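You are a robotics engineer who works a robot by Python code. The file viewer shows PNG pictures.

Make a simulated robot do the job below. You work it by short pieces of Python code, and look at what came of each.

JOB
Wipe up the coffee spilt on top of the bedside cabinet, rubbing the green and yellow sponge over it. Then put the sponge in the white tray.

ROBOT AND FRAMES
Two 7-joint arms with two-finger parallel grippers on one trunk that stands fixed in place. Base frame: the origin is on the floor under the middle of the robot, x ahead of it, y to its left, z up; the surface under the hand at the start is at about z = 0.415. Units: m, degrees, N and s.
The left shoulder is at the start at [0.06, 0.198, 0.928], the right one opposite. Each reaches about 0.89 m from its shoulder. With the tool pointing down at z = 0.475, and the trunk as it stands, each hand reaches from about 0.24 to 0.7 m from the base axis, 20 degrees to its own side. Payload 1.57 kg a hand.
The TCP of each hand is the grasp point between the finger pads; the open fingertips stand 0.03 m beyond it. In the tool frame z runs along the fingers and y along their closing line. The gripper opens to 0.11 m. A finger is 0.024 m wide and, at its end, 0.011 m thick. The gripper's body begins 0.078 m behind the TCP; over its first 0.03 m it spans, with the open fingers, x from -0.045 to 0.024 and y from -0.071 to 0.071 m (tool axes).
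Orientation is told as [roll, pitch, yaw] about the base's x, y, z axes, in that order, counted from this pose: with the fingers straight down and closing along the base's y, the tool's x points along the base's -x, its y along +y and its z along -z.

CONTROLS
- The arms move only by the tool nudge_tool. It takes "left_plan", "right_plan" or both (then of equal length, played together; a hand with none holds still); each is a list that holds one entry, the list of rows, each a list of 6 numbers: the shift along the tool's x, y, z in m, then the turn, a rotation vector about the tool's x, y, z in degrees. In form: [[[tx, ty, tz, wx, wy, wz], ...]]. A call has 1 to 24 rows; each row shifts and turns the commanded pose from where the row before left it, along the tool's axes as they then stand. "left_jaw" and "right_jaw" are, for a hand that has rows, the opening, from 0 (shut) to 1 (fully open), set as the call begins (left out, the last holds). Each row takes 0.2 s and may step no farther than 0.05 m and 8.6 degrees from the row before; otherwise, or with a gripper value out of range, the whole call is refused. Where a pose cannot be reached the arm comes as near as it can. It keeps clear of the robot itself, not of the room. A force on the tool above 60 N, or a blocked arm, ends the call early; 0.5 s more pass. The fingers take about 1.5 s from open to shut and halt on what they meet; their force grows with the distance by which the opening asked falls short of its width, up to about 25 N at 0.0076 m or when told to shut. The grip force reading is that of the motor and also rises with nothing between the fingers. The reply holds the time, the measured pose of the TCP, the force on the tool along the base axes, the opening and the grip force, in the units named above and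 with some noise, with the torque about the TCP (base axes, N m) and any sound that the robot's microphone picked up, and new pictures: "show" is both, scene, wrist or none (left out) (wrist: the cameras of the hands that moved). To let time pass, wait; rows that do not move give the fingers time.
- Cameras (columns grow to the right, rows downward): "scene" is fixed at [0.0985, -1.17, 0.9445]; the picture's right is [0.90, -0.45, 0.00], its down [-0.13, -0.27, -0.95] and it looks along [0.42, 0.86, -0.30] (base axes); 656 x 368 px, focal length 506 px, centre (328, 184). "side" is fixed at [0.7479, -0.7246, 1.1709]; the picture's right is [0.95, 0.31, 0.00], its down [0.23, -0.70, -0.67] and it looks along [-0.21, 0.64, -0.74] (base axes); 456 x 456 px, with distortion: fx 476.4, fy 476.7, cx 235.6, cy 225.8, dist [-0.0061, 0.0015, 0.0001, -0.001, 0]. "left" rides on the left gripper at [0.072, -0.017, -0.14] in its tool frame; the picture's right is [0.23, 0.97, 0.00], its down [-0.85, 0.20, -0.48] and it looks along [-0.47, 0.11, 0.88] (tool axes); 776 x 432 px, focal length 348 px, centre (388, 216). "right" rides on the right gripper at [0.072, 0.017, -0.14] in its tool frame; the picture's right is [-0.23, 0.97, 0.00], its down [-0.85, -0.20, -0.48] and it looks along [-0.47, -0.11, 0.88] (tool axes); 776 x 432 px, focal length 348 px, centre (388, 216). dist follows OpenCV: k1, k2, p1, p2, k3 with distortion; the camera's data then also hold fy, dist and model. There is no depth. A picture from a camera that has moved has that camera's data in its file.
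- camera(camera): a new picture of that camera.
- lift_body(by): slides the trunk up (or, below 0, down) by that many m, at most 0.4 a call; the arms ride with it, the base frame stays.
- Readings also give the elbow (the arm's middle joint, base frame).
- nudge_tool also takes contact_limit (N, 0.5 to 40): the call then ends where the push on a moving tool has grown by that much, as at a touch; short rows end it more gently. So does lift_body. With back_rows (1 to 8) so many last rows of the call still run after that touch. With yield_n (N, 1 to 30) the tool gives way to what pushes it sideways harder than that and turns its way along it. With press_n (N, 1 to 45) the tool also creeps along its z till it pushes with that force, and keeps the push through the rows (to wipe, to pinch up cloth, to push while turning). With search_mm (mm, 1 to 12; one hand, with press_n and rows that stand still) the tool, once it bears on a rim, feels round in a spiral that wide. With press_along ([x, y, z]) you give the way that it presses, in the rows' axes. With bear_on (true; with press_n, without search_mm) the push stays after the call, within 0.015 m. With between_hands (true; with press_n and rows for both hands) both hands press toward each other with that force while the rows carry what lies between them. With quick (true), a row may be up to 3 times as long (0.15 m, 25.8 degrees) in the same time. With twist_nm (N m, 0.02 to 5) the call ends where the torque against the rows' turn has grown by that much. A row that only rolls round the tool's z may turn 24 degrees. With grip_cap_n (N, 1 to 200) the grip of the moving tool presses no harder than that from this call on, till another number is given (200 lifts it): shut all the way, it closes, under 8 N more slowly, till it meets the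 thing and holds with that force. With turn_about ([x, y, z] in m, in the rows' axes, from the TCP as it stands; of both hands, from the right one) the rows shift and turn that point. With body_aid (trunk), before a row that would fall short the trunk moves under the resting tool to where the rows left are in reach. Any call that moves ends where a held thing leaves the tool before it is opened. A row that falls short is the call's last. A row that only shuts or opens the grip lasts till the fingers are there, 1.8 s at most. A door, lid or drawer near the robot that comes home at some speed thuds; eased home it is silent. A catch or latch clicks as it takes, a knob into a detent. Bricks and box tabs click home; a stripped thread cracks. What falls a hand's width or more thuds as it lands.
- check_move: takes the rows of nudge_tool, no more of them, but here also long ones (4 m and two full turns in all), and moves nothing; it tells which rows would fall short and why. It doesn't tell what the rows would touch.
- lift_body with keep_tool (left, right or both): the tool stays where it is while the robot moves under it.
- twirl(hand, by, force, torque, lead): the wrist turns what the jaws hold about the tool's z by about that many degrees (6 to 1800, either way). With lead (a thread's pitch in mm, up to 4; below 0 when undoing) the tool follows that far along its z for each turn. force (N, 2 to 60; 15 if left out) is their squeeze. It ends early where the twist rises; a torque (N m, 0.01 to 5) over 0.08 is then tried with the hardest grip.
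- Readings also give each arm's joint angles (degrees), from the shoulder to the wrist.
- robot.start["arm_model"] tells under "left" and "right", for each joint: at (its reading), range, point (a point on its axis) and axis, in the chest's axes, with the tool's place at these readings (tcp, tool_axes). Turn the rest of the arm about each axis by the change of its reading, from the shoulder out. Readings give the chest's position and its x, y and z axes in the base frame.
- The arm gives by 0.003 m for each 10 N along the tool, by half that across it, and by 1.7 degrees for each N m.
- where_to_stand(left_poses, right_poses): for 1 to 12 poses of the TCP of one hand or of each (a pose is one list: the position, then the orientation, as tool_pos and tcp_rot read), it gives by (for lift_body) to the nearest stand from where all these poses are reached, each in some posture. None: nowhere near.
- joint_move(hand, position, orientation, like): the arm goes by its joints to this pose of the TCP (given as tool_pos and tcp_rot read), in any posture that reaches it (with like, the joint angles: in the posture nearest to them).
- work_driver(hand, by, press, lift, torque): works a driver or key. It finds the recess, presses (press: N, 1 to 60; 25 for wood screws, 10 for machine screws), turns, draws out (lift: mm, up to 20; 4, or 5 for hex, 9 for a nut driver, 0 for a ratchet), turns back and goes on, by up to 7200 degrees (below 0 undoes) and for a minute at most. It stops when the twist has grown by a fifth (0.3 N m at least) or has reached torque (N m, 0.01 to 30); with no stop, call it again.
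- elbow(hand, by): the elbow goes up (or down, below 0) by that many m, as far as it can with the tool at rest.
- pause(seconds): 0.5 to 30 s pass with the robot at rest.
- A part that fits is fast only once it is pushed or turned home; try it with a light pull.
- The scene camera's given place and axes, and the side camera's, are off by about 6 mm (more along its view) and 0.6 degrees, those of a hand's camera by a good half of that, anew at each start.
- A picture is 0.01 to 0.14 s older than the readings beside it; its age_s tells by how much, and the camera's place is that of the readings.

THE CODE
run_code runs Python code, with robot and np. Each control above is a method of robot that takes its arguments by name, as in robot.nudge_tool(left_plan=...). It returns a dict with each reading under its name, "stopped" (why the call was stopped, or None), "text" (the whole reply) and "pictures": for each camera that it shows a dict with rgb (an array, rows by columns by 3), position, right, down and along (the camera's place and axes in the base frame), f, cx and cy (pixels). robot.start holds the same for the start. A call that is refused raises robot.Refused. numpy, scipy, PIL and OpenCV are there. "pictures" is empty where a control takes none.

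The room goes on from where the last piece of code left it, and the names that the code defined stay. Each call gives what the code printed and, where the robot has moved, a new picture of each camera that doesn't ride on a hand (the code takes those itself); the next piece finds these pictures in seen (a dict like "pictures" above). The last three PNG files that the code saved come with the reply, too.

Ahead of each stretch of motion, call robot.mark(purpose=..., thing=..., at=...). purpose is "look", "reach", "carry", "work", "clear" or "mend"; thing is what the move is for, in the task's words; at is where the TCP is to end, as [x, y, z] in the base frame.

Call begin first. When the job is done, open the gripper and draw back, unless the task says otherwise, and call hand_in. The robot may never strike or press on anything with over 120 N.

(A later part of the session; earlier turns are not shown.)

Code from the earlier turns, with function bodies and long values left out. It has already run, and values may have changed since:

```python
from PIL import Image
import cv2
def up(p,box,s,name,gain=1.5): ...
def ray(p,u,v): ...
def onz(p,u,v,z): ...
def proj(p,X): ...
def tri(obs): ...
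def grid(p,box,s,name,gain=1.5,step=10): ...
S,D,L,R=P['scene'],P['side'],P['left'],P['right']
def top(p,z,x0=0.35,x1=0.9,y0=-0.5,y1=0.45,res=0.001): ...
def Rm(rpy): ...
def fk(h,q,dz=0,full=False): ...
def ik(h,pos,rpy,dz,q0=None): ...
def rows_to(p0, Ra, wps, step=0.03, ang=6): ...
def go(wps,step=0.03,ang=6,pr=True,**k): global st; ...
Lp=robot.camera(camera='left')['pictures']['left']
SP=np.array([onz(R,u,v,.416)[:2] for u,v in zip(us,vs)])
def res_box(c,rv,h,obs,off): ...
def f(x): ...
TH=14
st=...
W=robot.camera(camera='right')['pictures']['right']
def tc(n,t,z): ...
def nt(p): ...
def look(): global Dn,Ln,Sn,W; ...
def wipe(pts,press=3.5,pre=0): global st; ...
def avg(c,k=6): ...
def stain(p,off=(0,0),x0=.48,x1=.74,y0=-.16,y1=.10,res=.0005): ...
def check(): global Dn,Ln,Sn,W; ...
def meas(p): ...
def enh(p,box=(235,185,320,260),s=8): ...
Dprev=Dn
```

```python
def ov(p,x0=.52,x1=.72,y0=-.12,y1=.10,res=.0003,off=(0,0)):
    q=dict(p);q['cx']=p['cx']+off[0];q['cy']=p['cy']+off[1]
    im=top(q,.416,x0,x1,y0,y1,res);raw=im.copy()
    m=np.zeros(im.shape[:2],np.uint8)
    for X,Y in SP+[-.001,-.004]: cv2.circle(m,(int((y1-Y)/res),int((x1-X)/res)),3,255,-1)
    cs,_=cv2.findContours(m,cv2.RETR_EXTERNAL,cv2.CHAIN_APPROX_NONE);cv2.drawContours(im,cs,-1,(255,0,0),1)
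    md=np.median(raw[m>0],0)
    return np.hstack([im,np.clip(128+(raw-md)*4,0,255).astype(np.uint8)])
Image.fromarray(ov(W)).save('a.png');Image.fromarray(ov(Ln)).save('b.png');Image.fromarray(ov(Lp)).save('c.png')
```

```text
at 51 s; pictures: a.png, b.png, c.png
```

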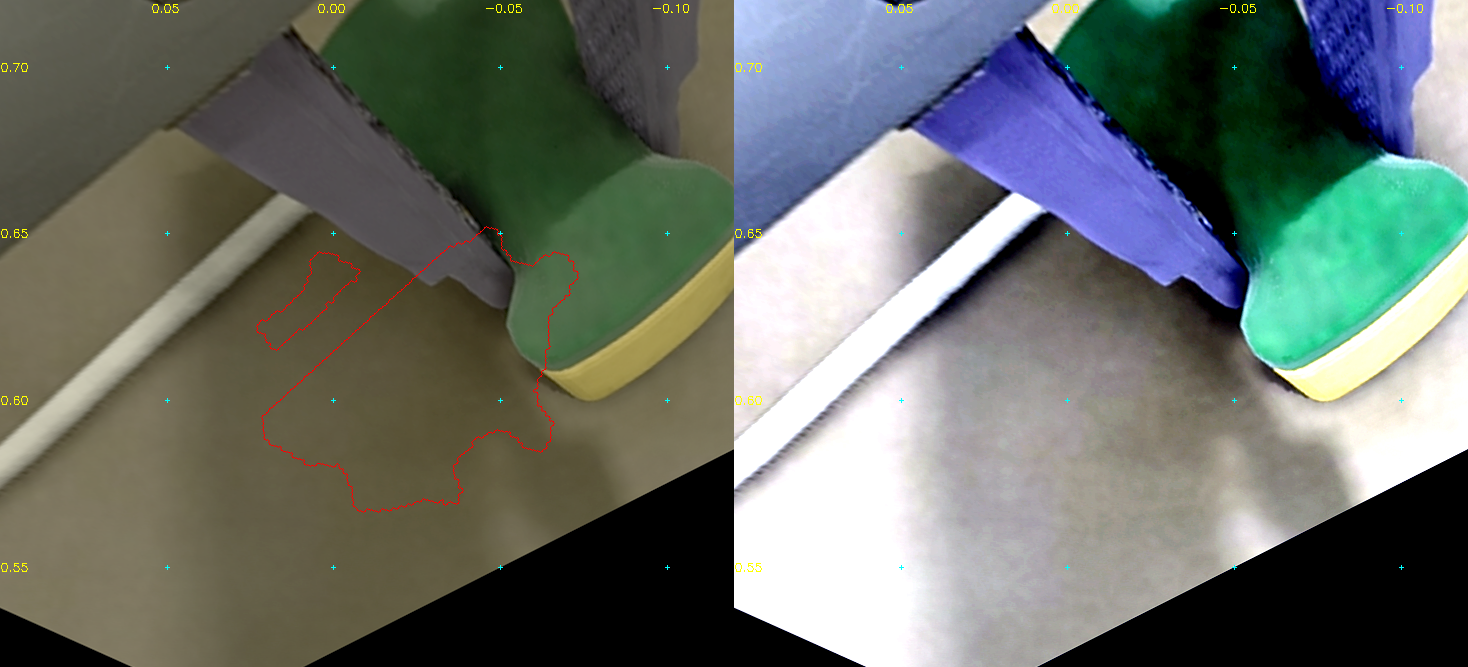

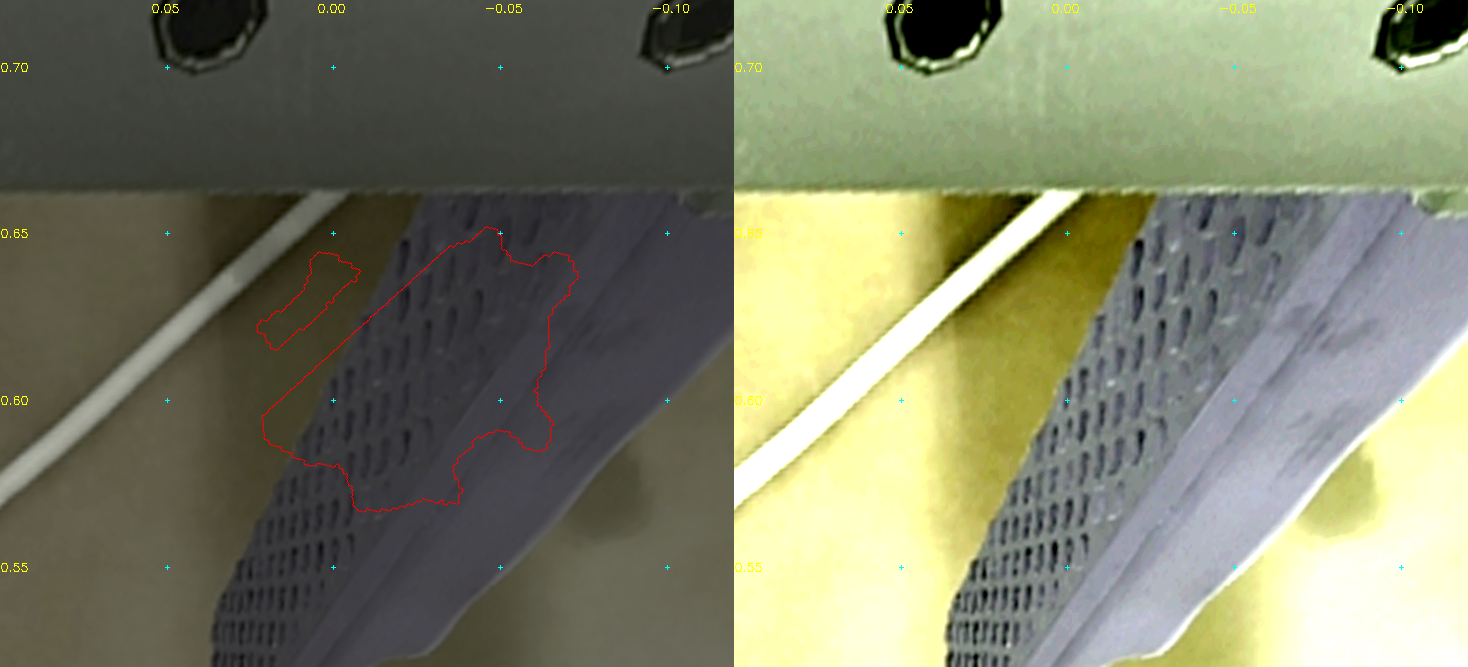

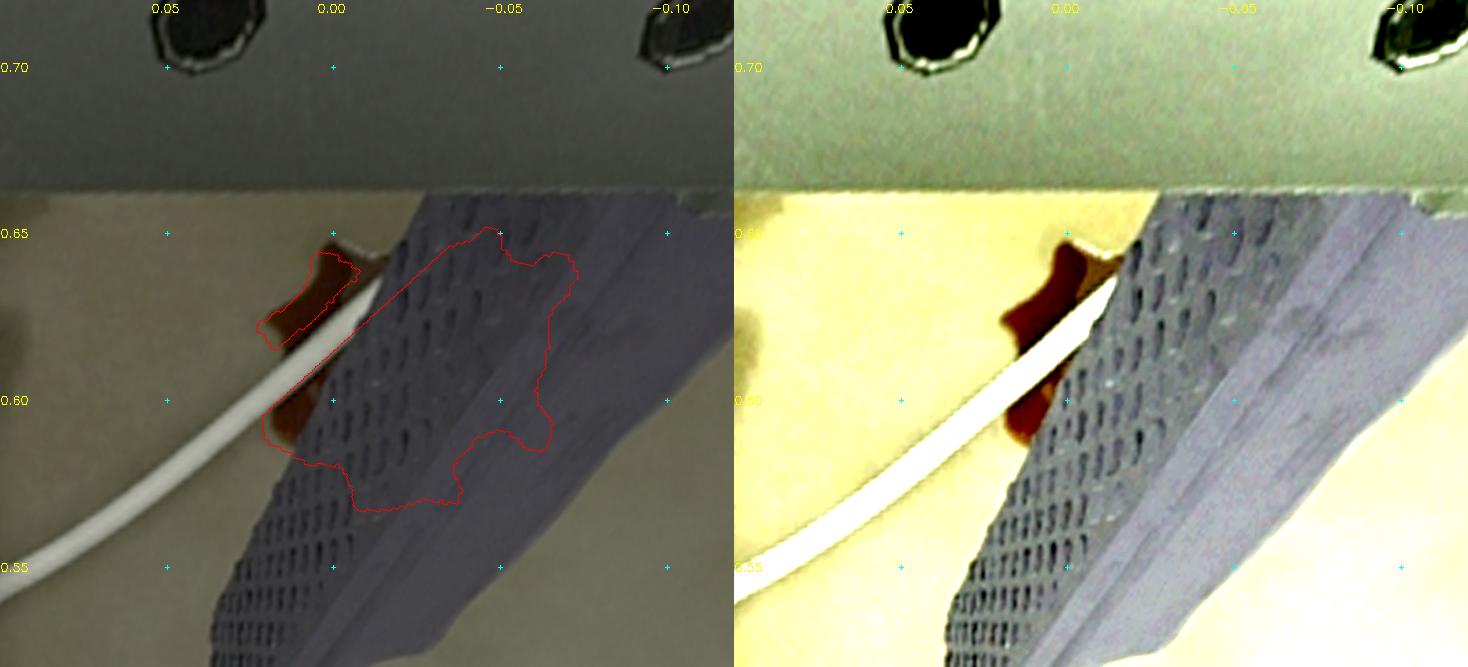

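```python
T=np.array([0.708,-0.305,0.460])
robot.mark(purpose='carry',thing='sponge to the white tray',at=[float(a) for a in T])
go([([0.648,-0.079,0.468],[0,-TH,40],2),([0.651,-0.092,0.503],[0,-TH,37],2),([0.659,-0.125,0.531],[0,-TH,31],2),([0.675,-0.185,0.54],[0,-TH,20],3)])
check()
Image.fromarray(ov(W,.5,.72,-.14,.10,.00033)).save('b.png');Image.fromarray(ov(Sn,.5,.72,-.14,.10,.00033,off=(-2.3,1.4))).save('c.png')
```

```text
t: 53.5
right_tool_pos: [0.6746, -0.1889, 0.5377]
right_tcp_rot: [-0.8, -14.1, 20.0]
right_ft_force: [-0.3, -0.4, -0.3]
right_moment: [0.0, 0.03, -0.02]
right_opening: 0.0443
right_finger_force: 6.5
right_joint angles: [0.7, 56.6, -3.1, 73.2, -20.6, 37.4, -9.3]
right_elbow: [0.3369, -0.2498, 0.9549]
right joints allow a turn about the tool's z of: [220.0, -180.0]
at 54 s; pictures: scene, side, a.png, b.png, c.png
```

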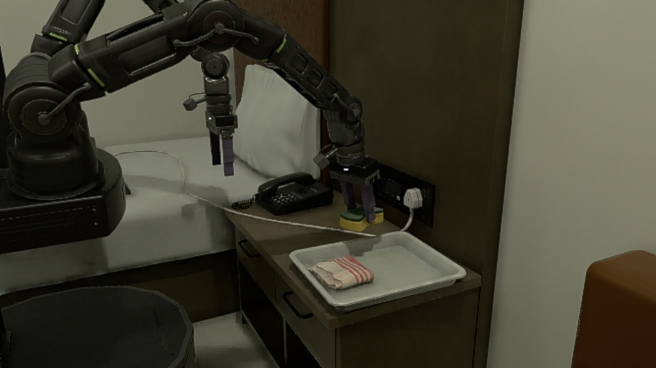

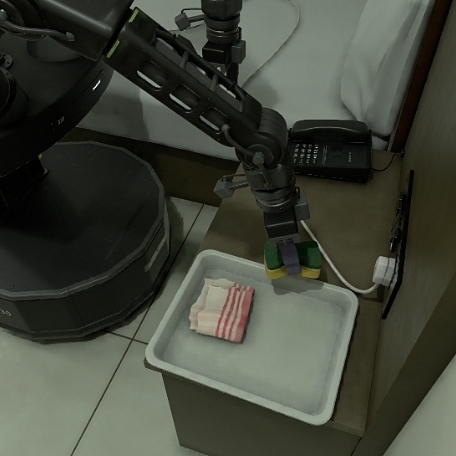

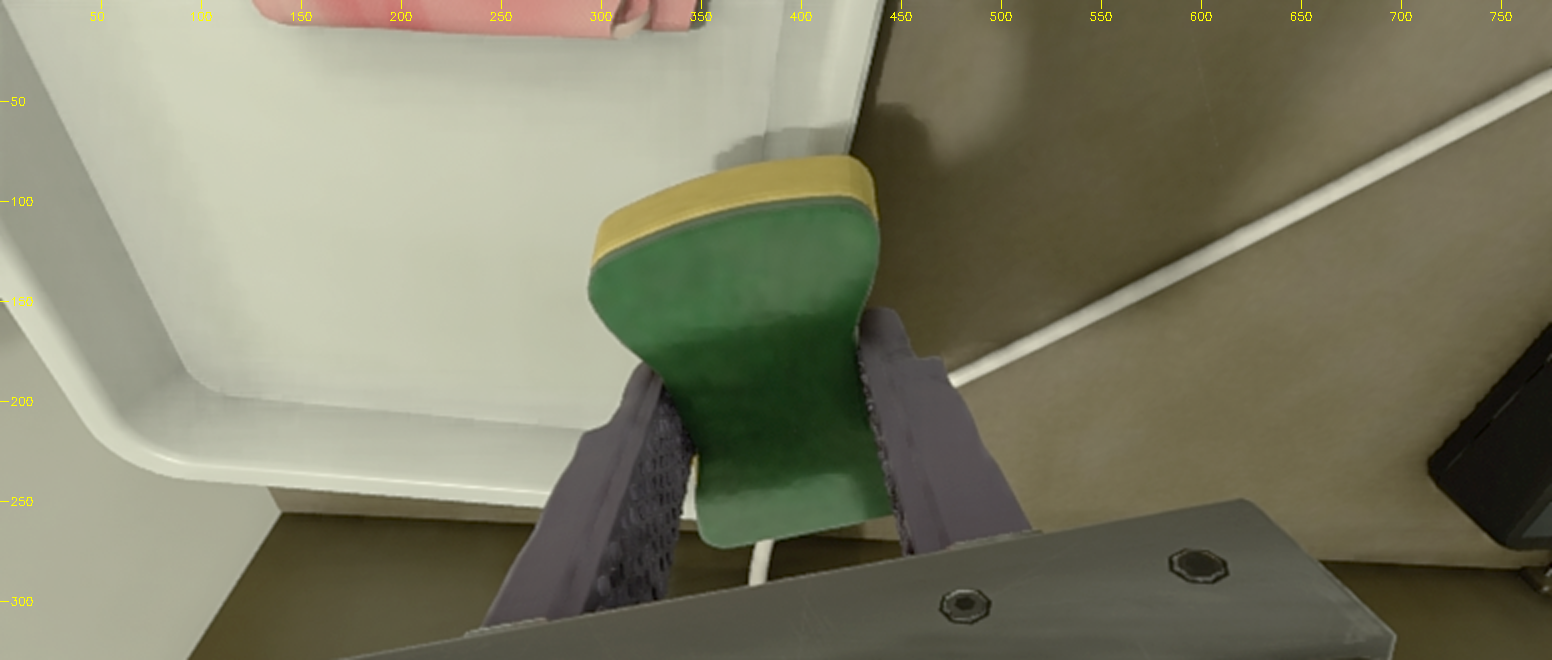

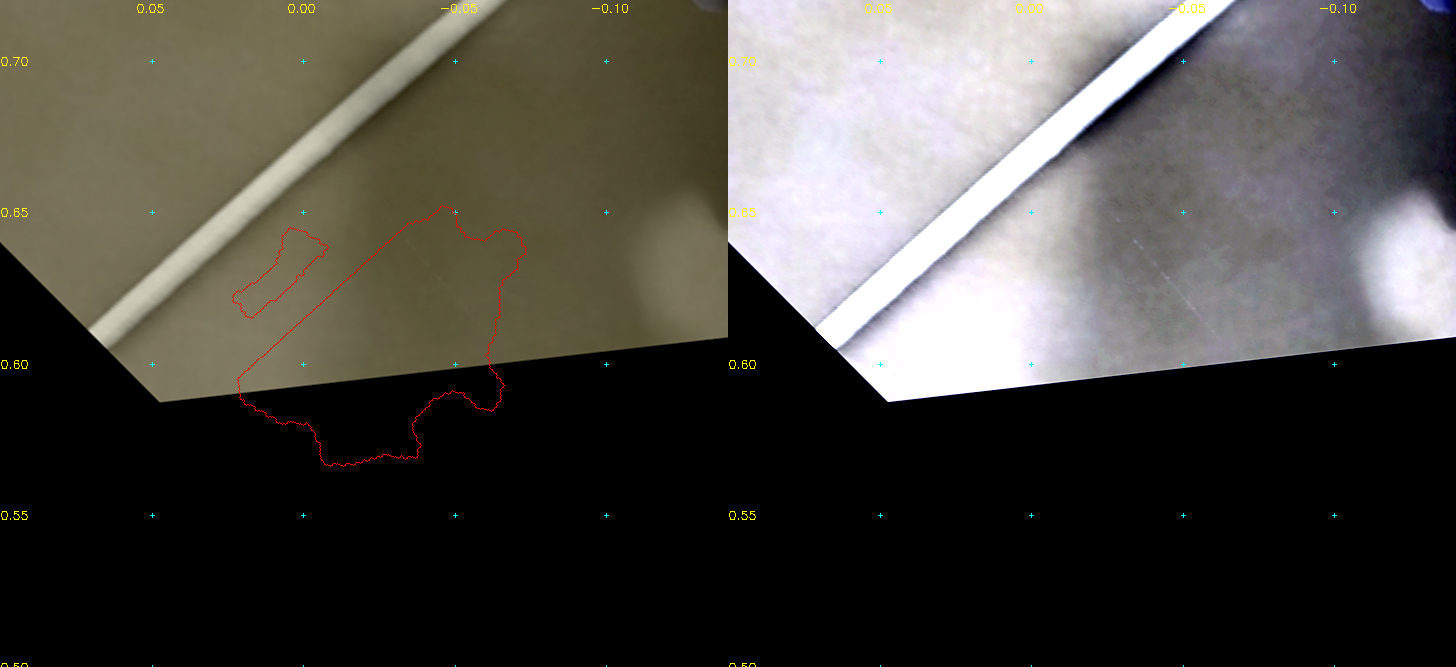

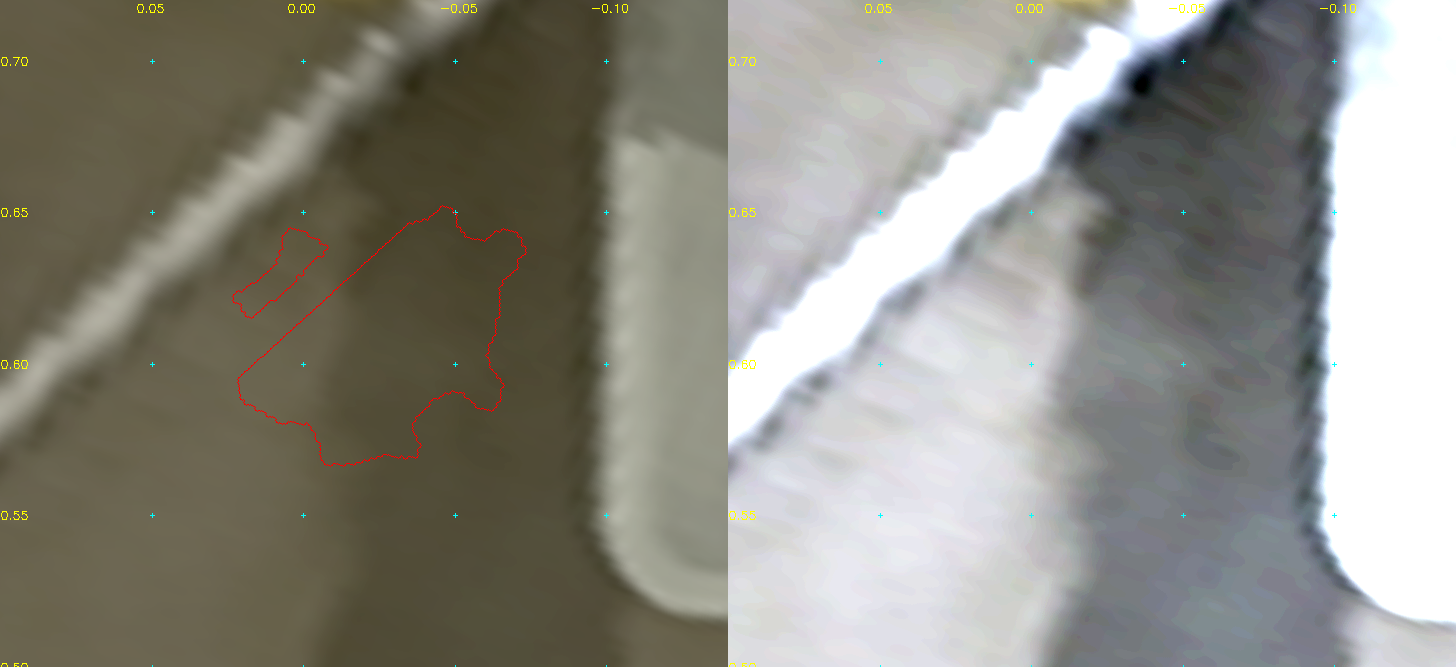

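```python
print([onz(W,*a).round(3) for a in [(300,18,.435),(150,12,.435),(110,196,.42),(290,213,.42)]])
T=np.array([0.705,-0.30,0.459])
robot.mark(purpose='carry',thing='sponge to the white tray',at=[float(a) for a in T])
go([([0.694,-0.255,0.532],[0,-TH,8],3),([0.703,-0.29,0.505],[0,-TH,2],2),([0.705,-0.30,0.472],[0,-TH,0],3)],pr=False)
print(st['stopped'],st['right_tool_pos'])
if not st['stopped']: go([(T,[0,-TH,0],3)],contact_limit=2.5)
check()
print(meas(Dn))
Image.fromarray(ov(Dn,.5,.72,-.14,.10,.00033,off=(-2.7,3.2))).save('b.png')
Image.fromarray(np.hstack([enh(Dprev),enh(Dn)])).save('c.png')
```

```text
[array([ 0.626, -0.241,  0.435]), array([ 0.632, -0.321,  0.435]), array([ 0.781, -0.406,  0.42 ]), array([ 0.788, -0.259,  0.42 ])]
None [0.705, -0.2977, 0.4717]
t: 57.0
right_tool_pos: [0.7052, -0.2999, 0.4607]
right_tcp_rot: [0.0, -14.0, -0.1]
right_ft_force: [0.0, 0.8, 1.5]
right_moment: [-0.01, 0.02, 0.02]
right_opening: 0.0444
right_finger_force: 6.8
right_joint angles: [10.3, 70.8, -6.7, 52.7, -15.7, 39.4, -3.2]
right_elbow: [0.3585, -0.277, 0.8693]
right joints allow a turn about the tool's z of: [200.0, -180.0]
stopped in row 3 (right hand): the force on the tool changed by as much as was asked; the commanded pose now lies on the row's line, as far along as the tool got
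[array([0.502, 0.543, 0.554], dtype=float32), array([0.707, 0.713, 0.66 ], dtype=float32), array([0.492, 0.54 , 0.565], dtype=float32)]
at 57 s; pictures: scene, side, a.png, b.png, c.png
```

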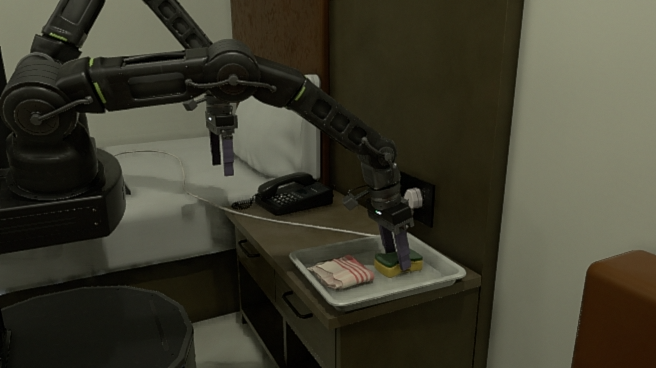

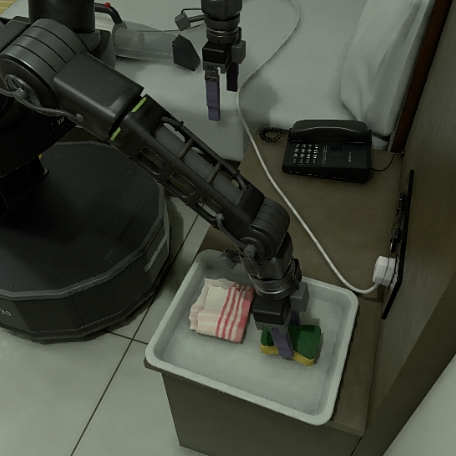

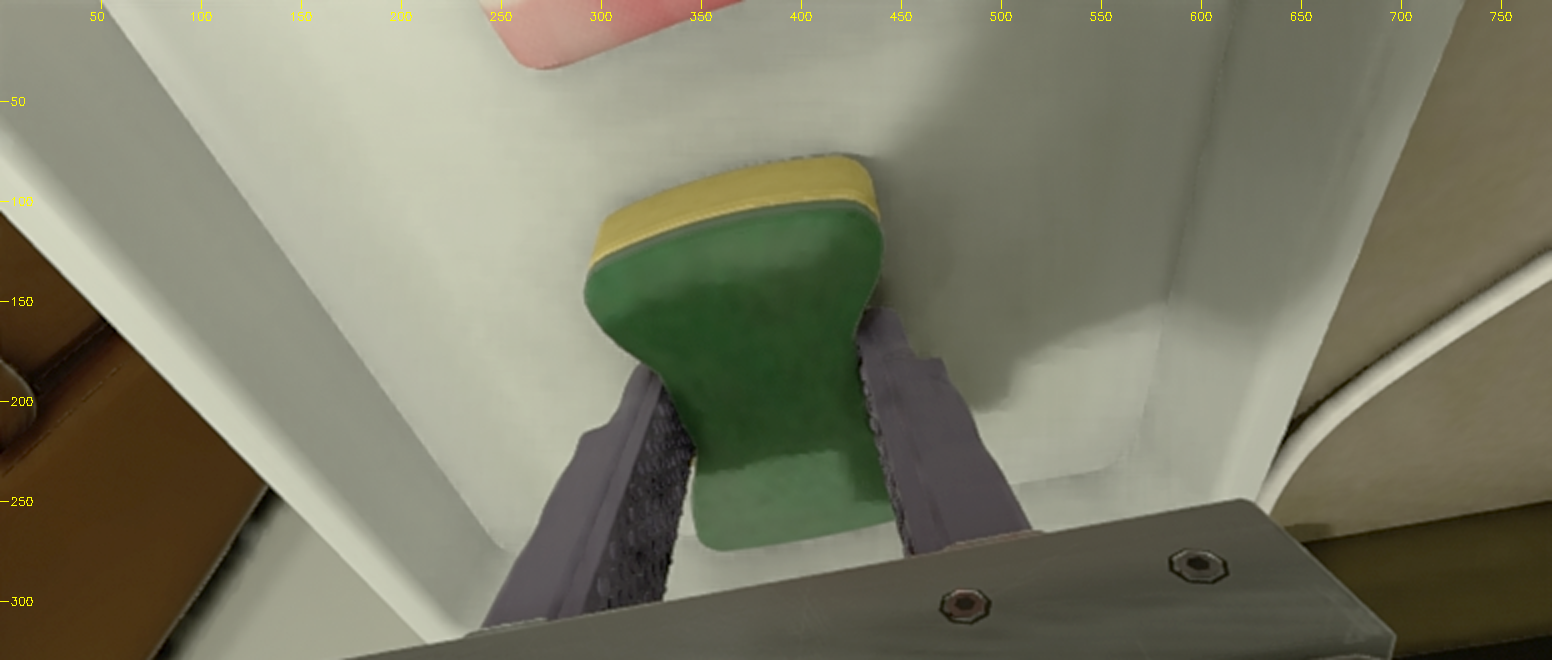

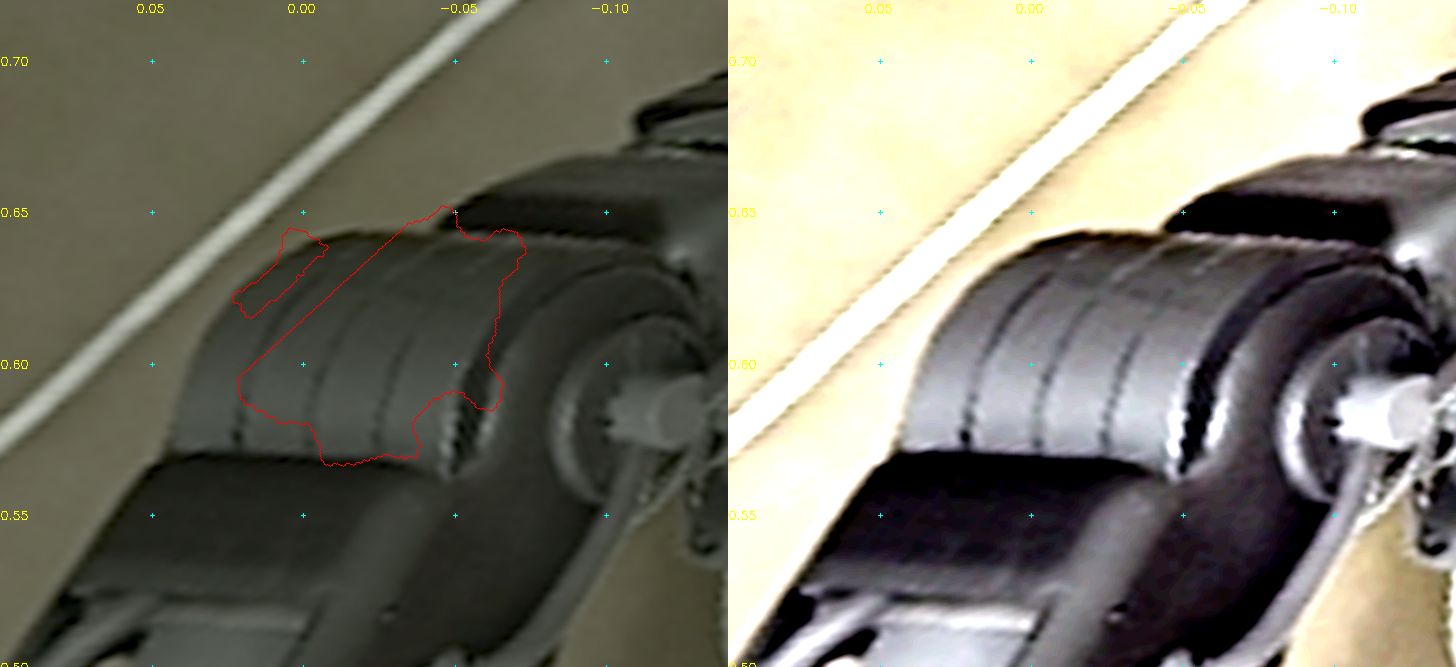

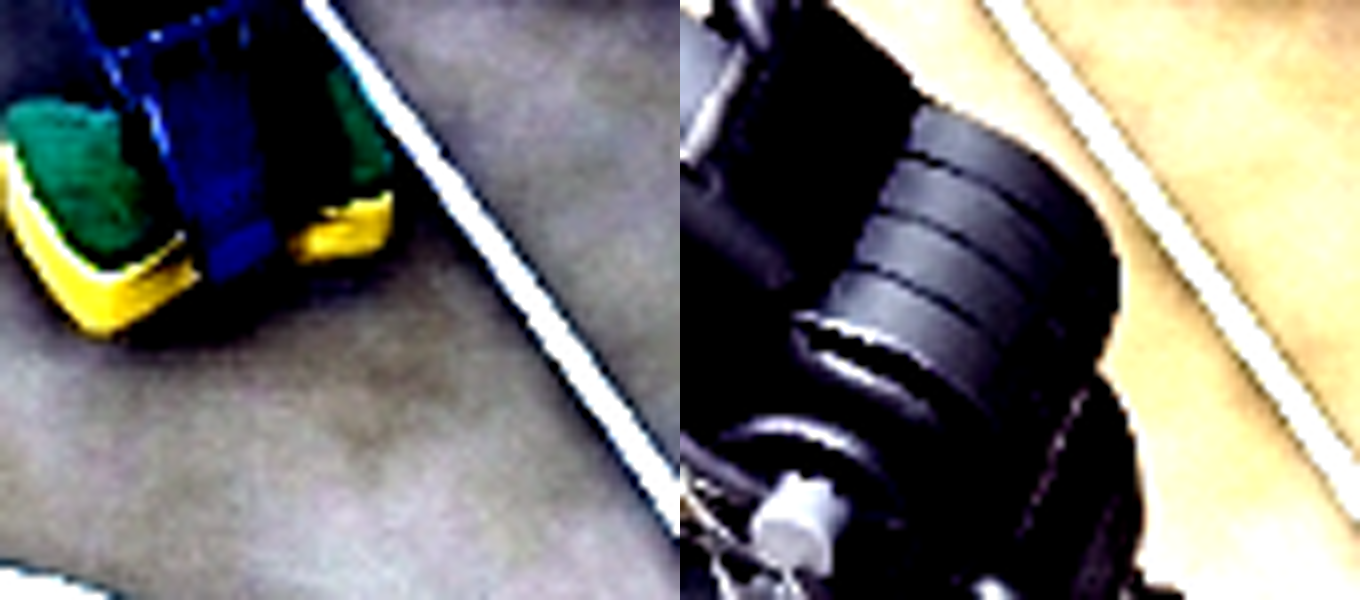

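```python
Image.fromarray(ov(Sn,.5,.72,-.14,.10,.00033,off=(-2.3,1.4))).save('b.png')
Image.fromarray(enh(Sn,(255,212,355,255),14)).save('c.png')
```

```text
at 57 s; pictures: b.png, c.png
```

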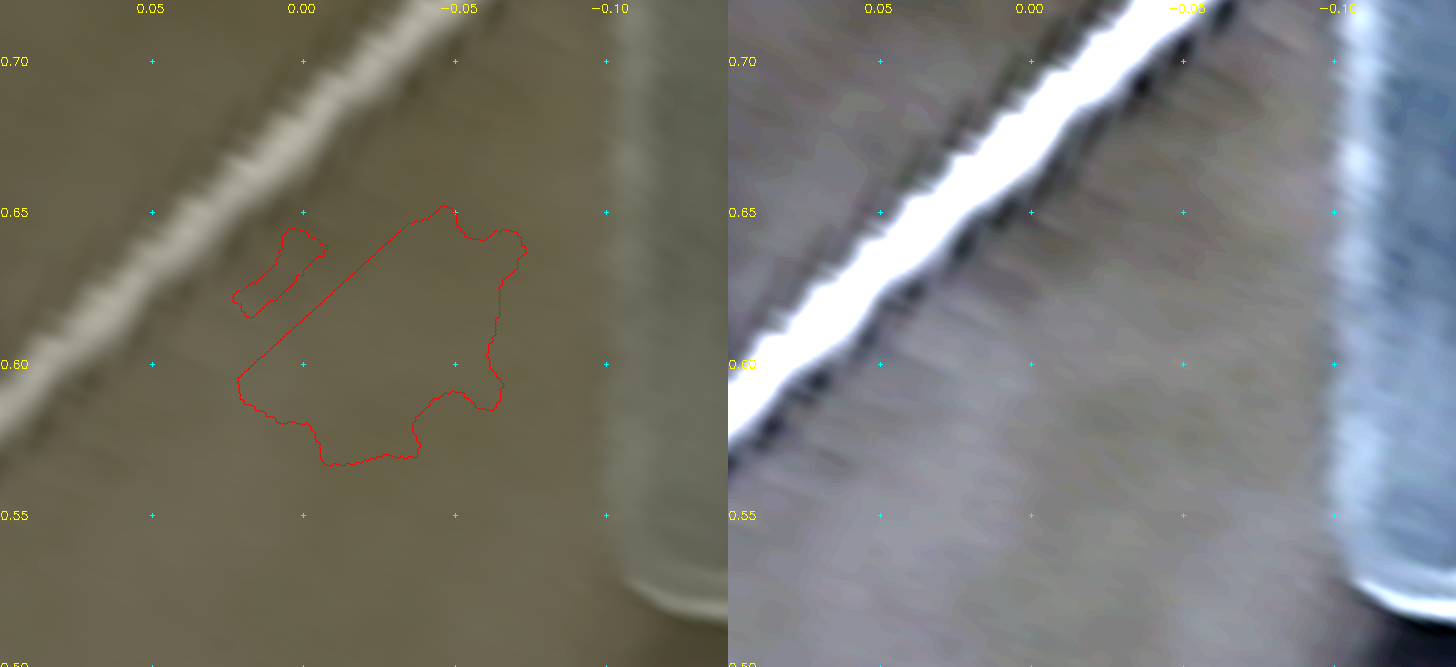

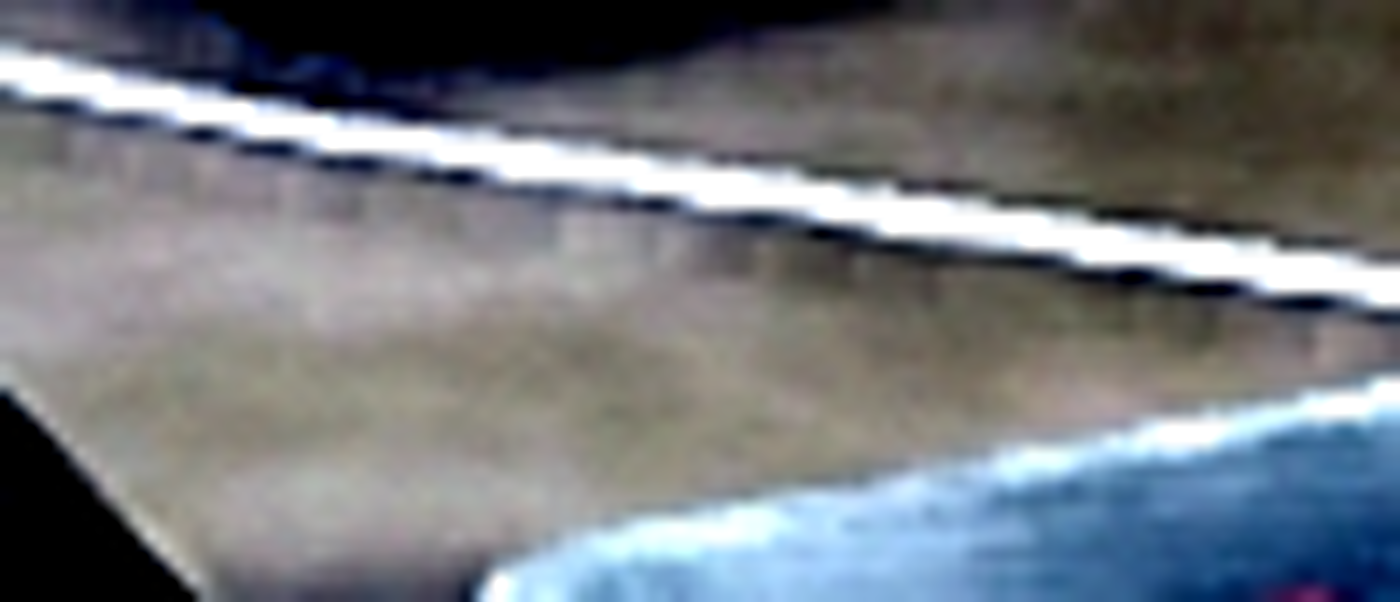

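```python
End=[0.56,-0.30,0.63]
robot.mark(purpose='clear',thing='sponge in the white tray',at=End)
st=robot.nudge_tool(right_plan=[[[0]*6]],right_jaw=0.85)
print(st['right_opening'],st['stopped'])
go([([0.693,-0.30,0.51],[0,-TH,0],3),([0.655,-0.30,0.565],[0,-10,0],2),(End,[0,0,0],4)])
check()
print(meas(Dn))
Image.fromarray(ov(Dn,.5,.72,-.14,.10,.00033,off=(-2.7,3.2))).save('b.png')
g=lambda p:cv2.resize(np.clip(255*(p['rgb'][90:440,135:430]/255.)**(1/1.5),0,255).astype(np.uint8),None,fx=2.6,fy=2.6,interpolation=cv2.INTER_CUBIC)
Image.fromarray(np.hstack([g(D),g(Dn)])).save('c.png')
```

```text
0.0939 None
t: 60.3
right_tool_pos: [0.5612, -0.2994, 0.6319]
right_tcp_rot: [-0.1, -0.3, -0.1]
right_ft_force: [-0.2, 0.4, 1.1]
right_moment: [0.03, 0.06, 0.02]
right_opening: 0.0939
right_finger_force: 0.1
right_joint angles: [1.5, 34.9, -10.2, 88.8, -17.2, 54.2, 0.2]
right_elbow: [0.262, -0.2882, 1.0436]
right joints allow a turn about the tool's z of: [220.0, -190.0]
[array([1.016, 1.017, 1.002], dtype=float32), array([0.979, 0.978, 0.941], dtype=float32), array([1.003, 1.   , 0.974], dtype=float32)]
at 60 s; pictures: scene, side, a.png, b.png, c.png
```

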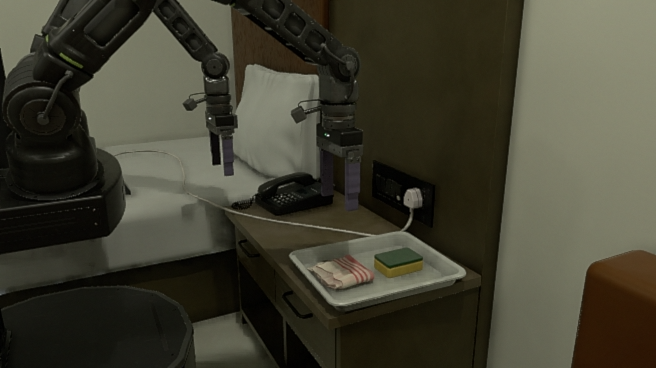

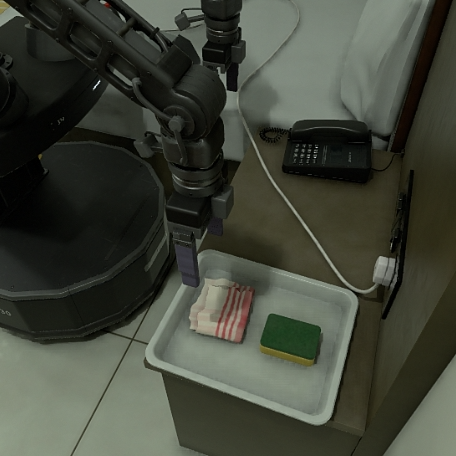

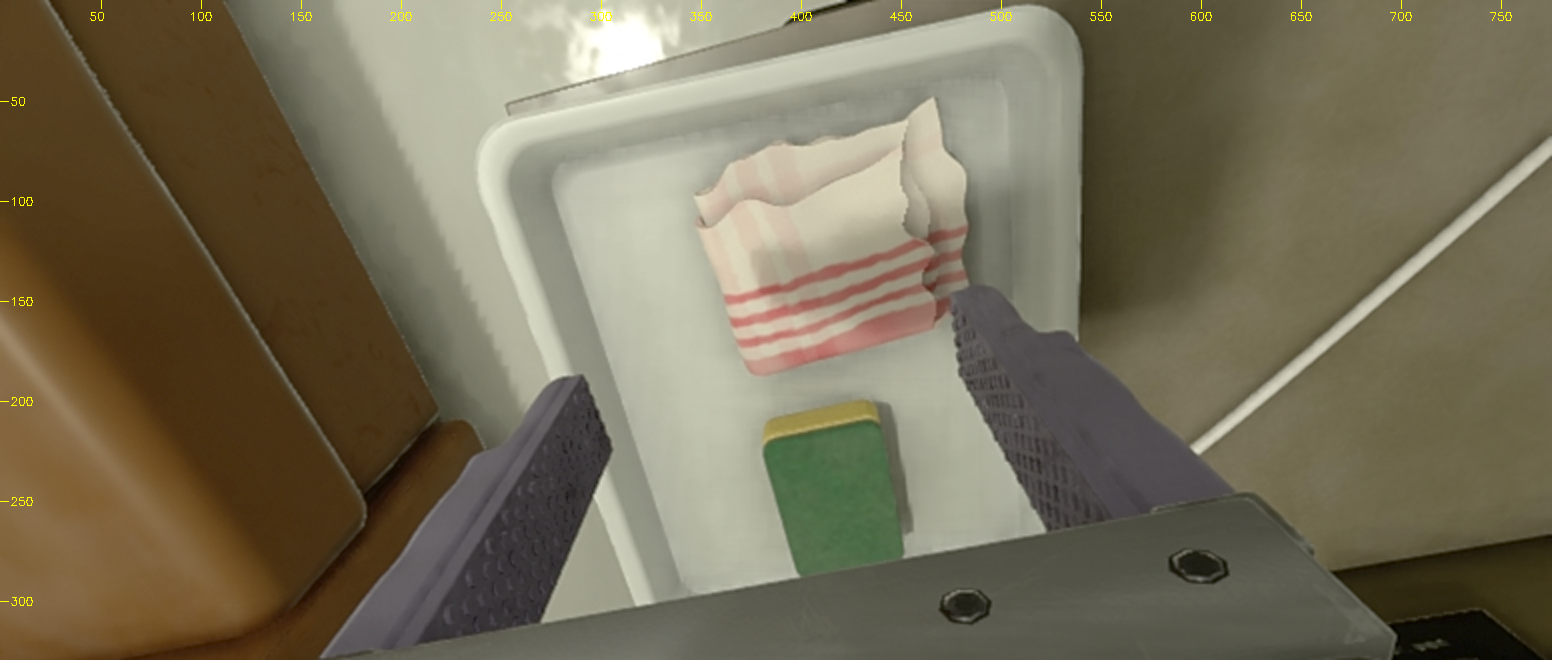

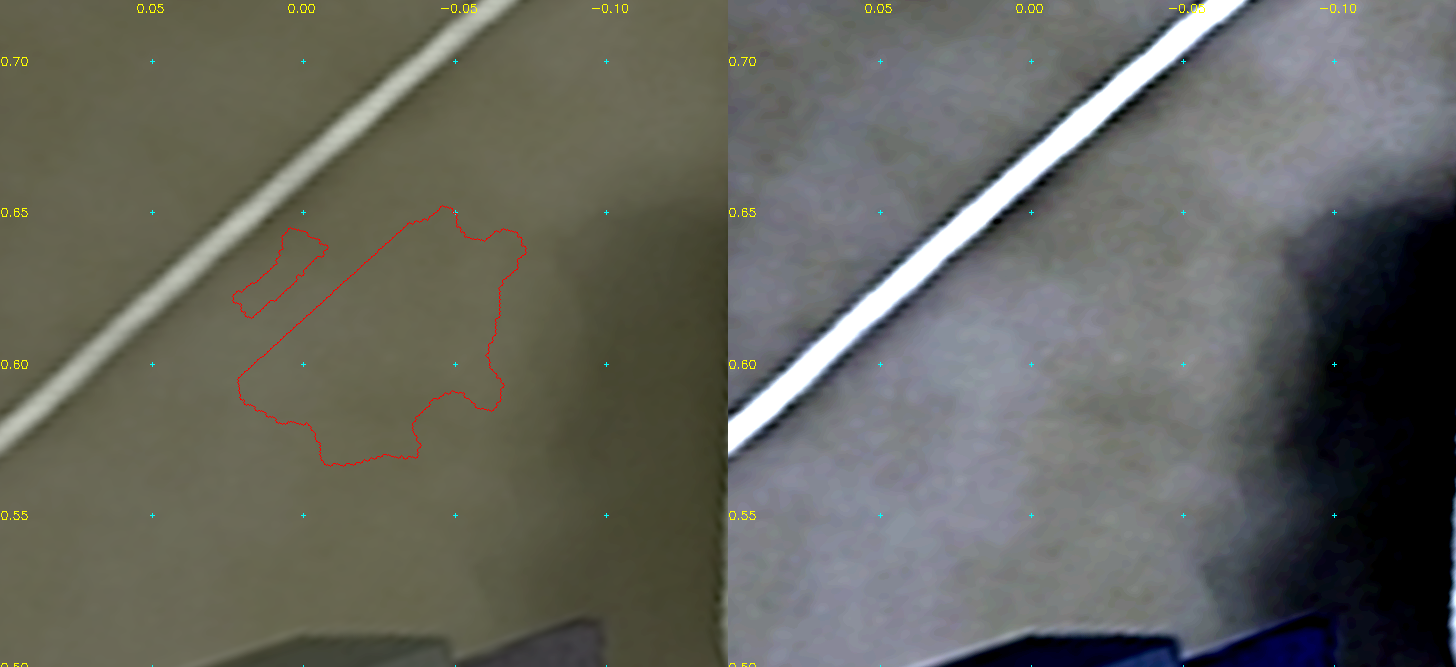

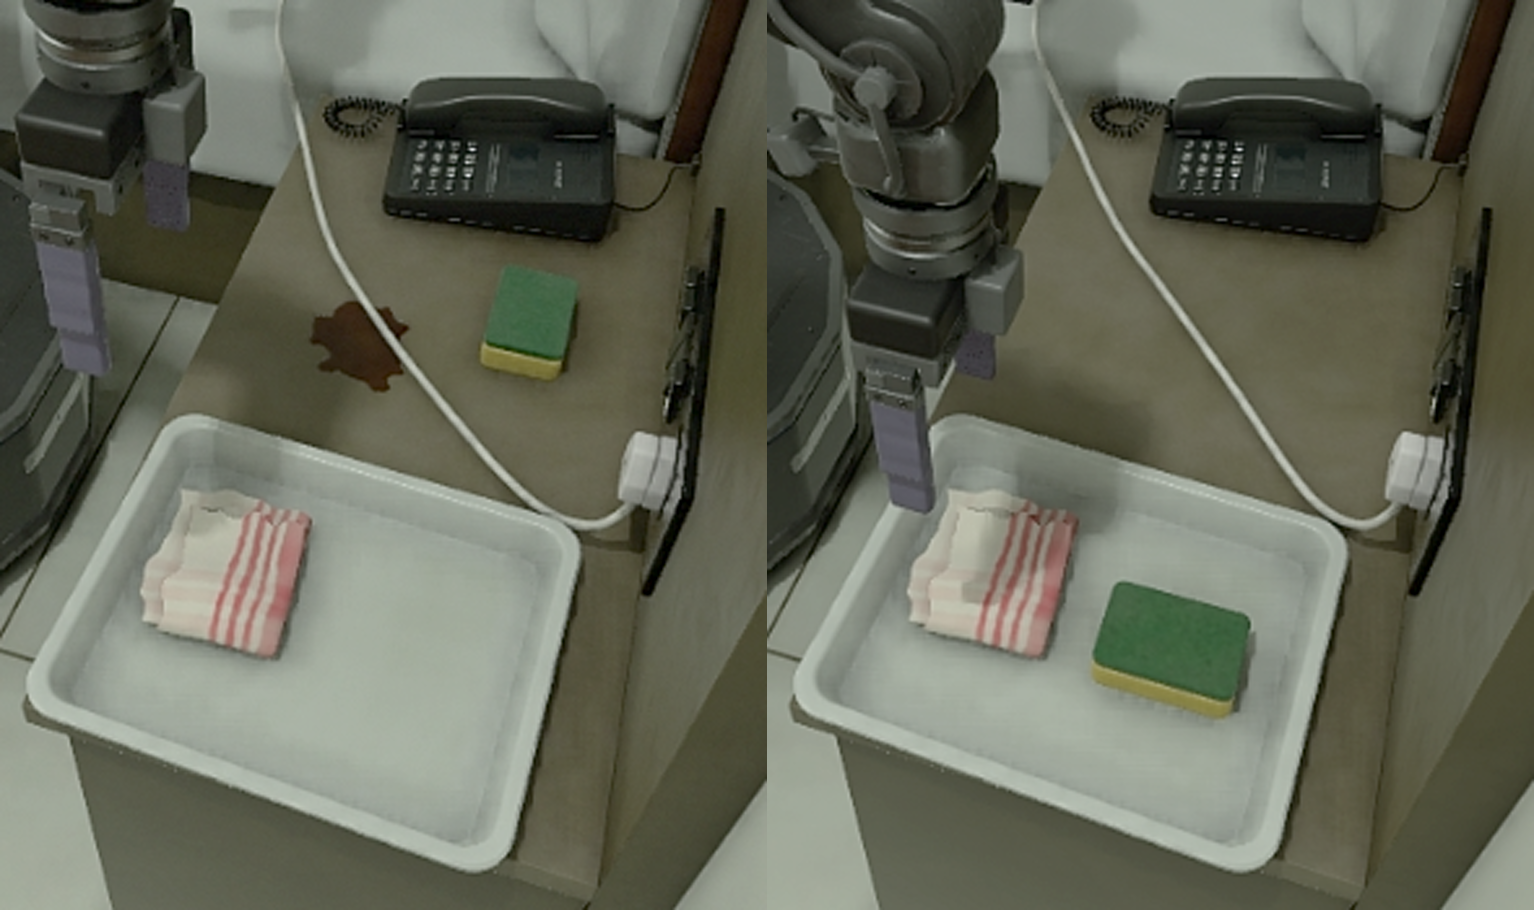

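Request:
hand_in()

```text
Handed in.
```

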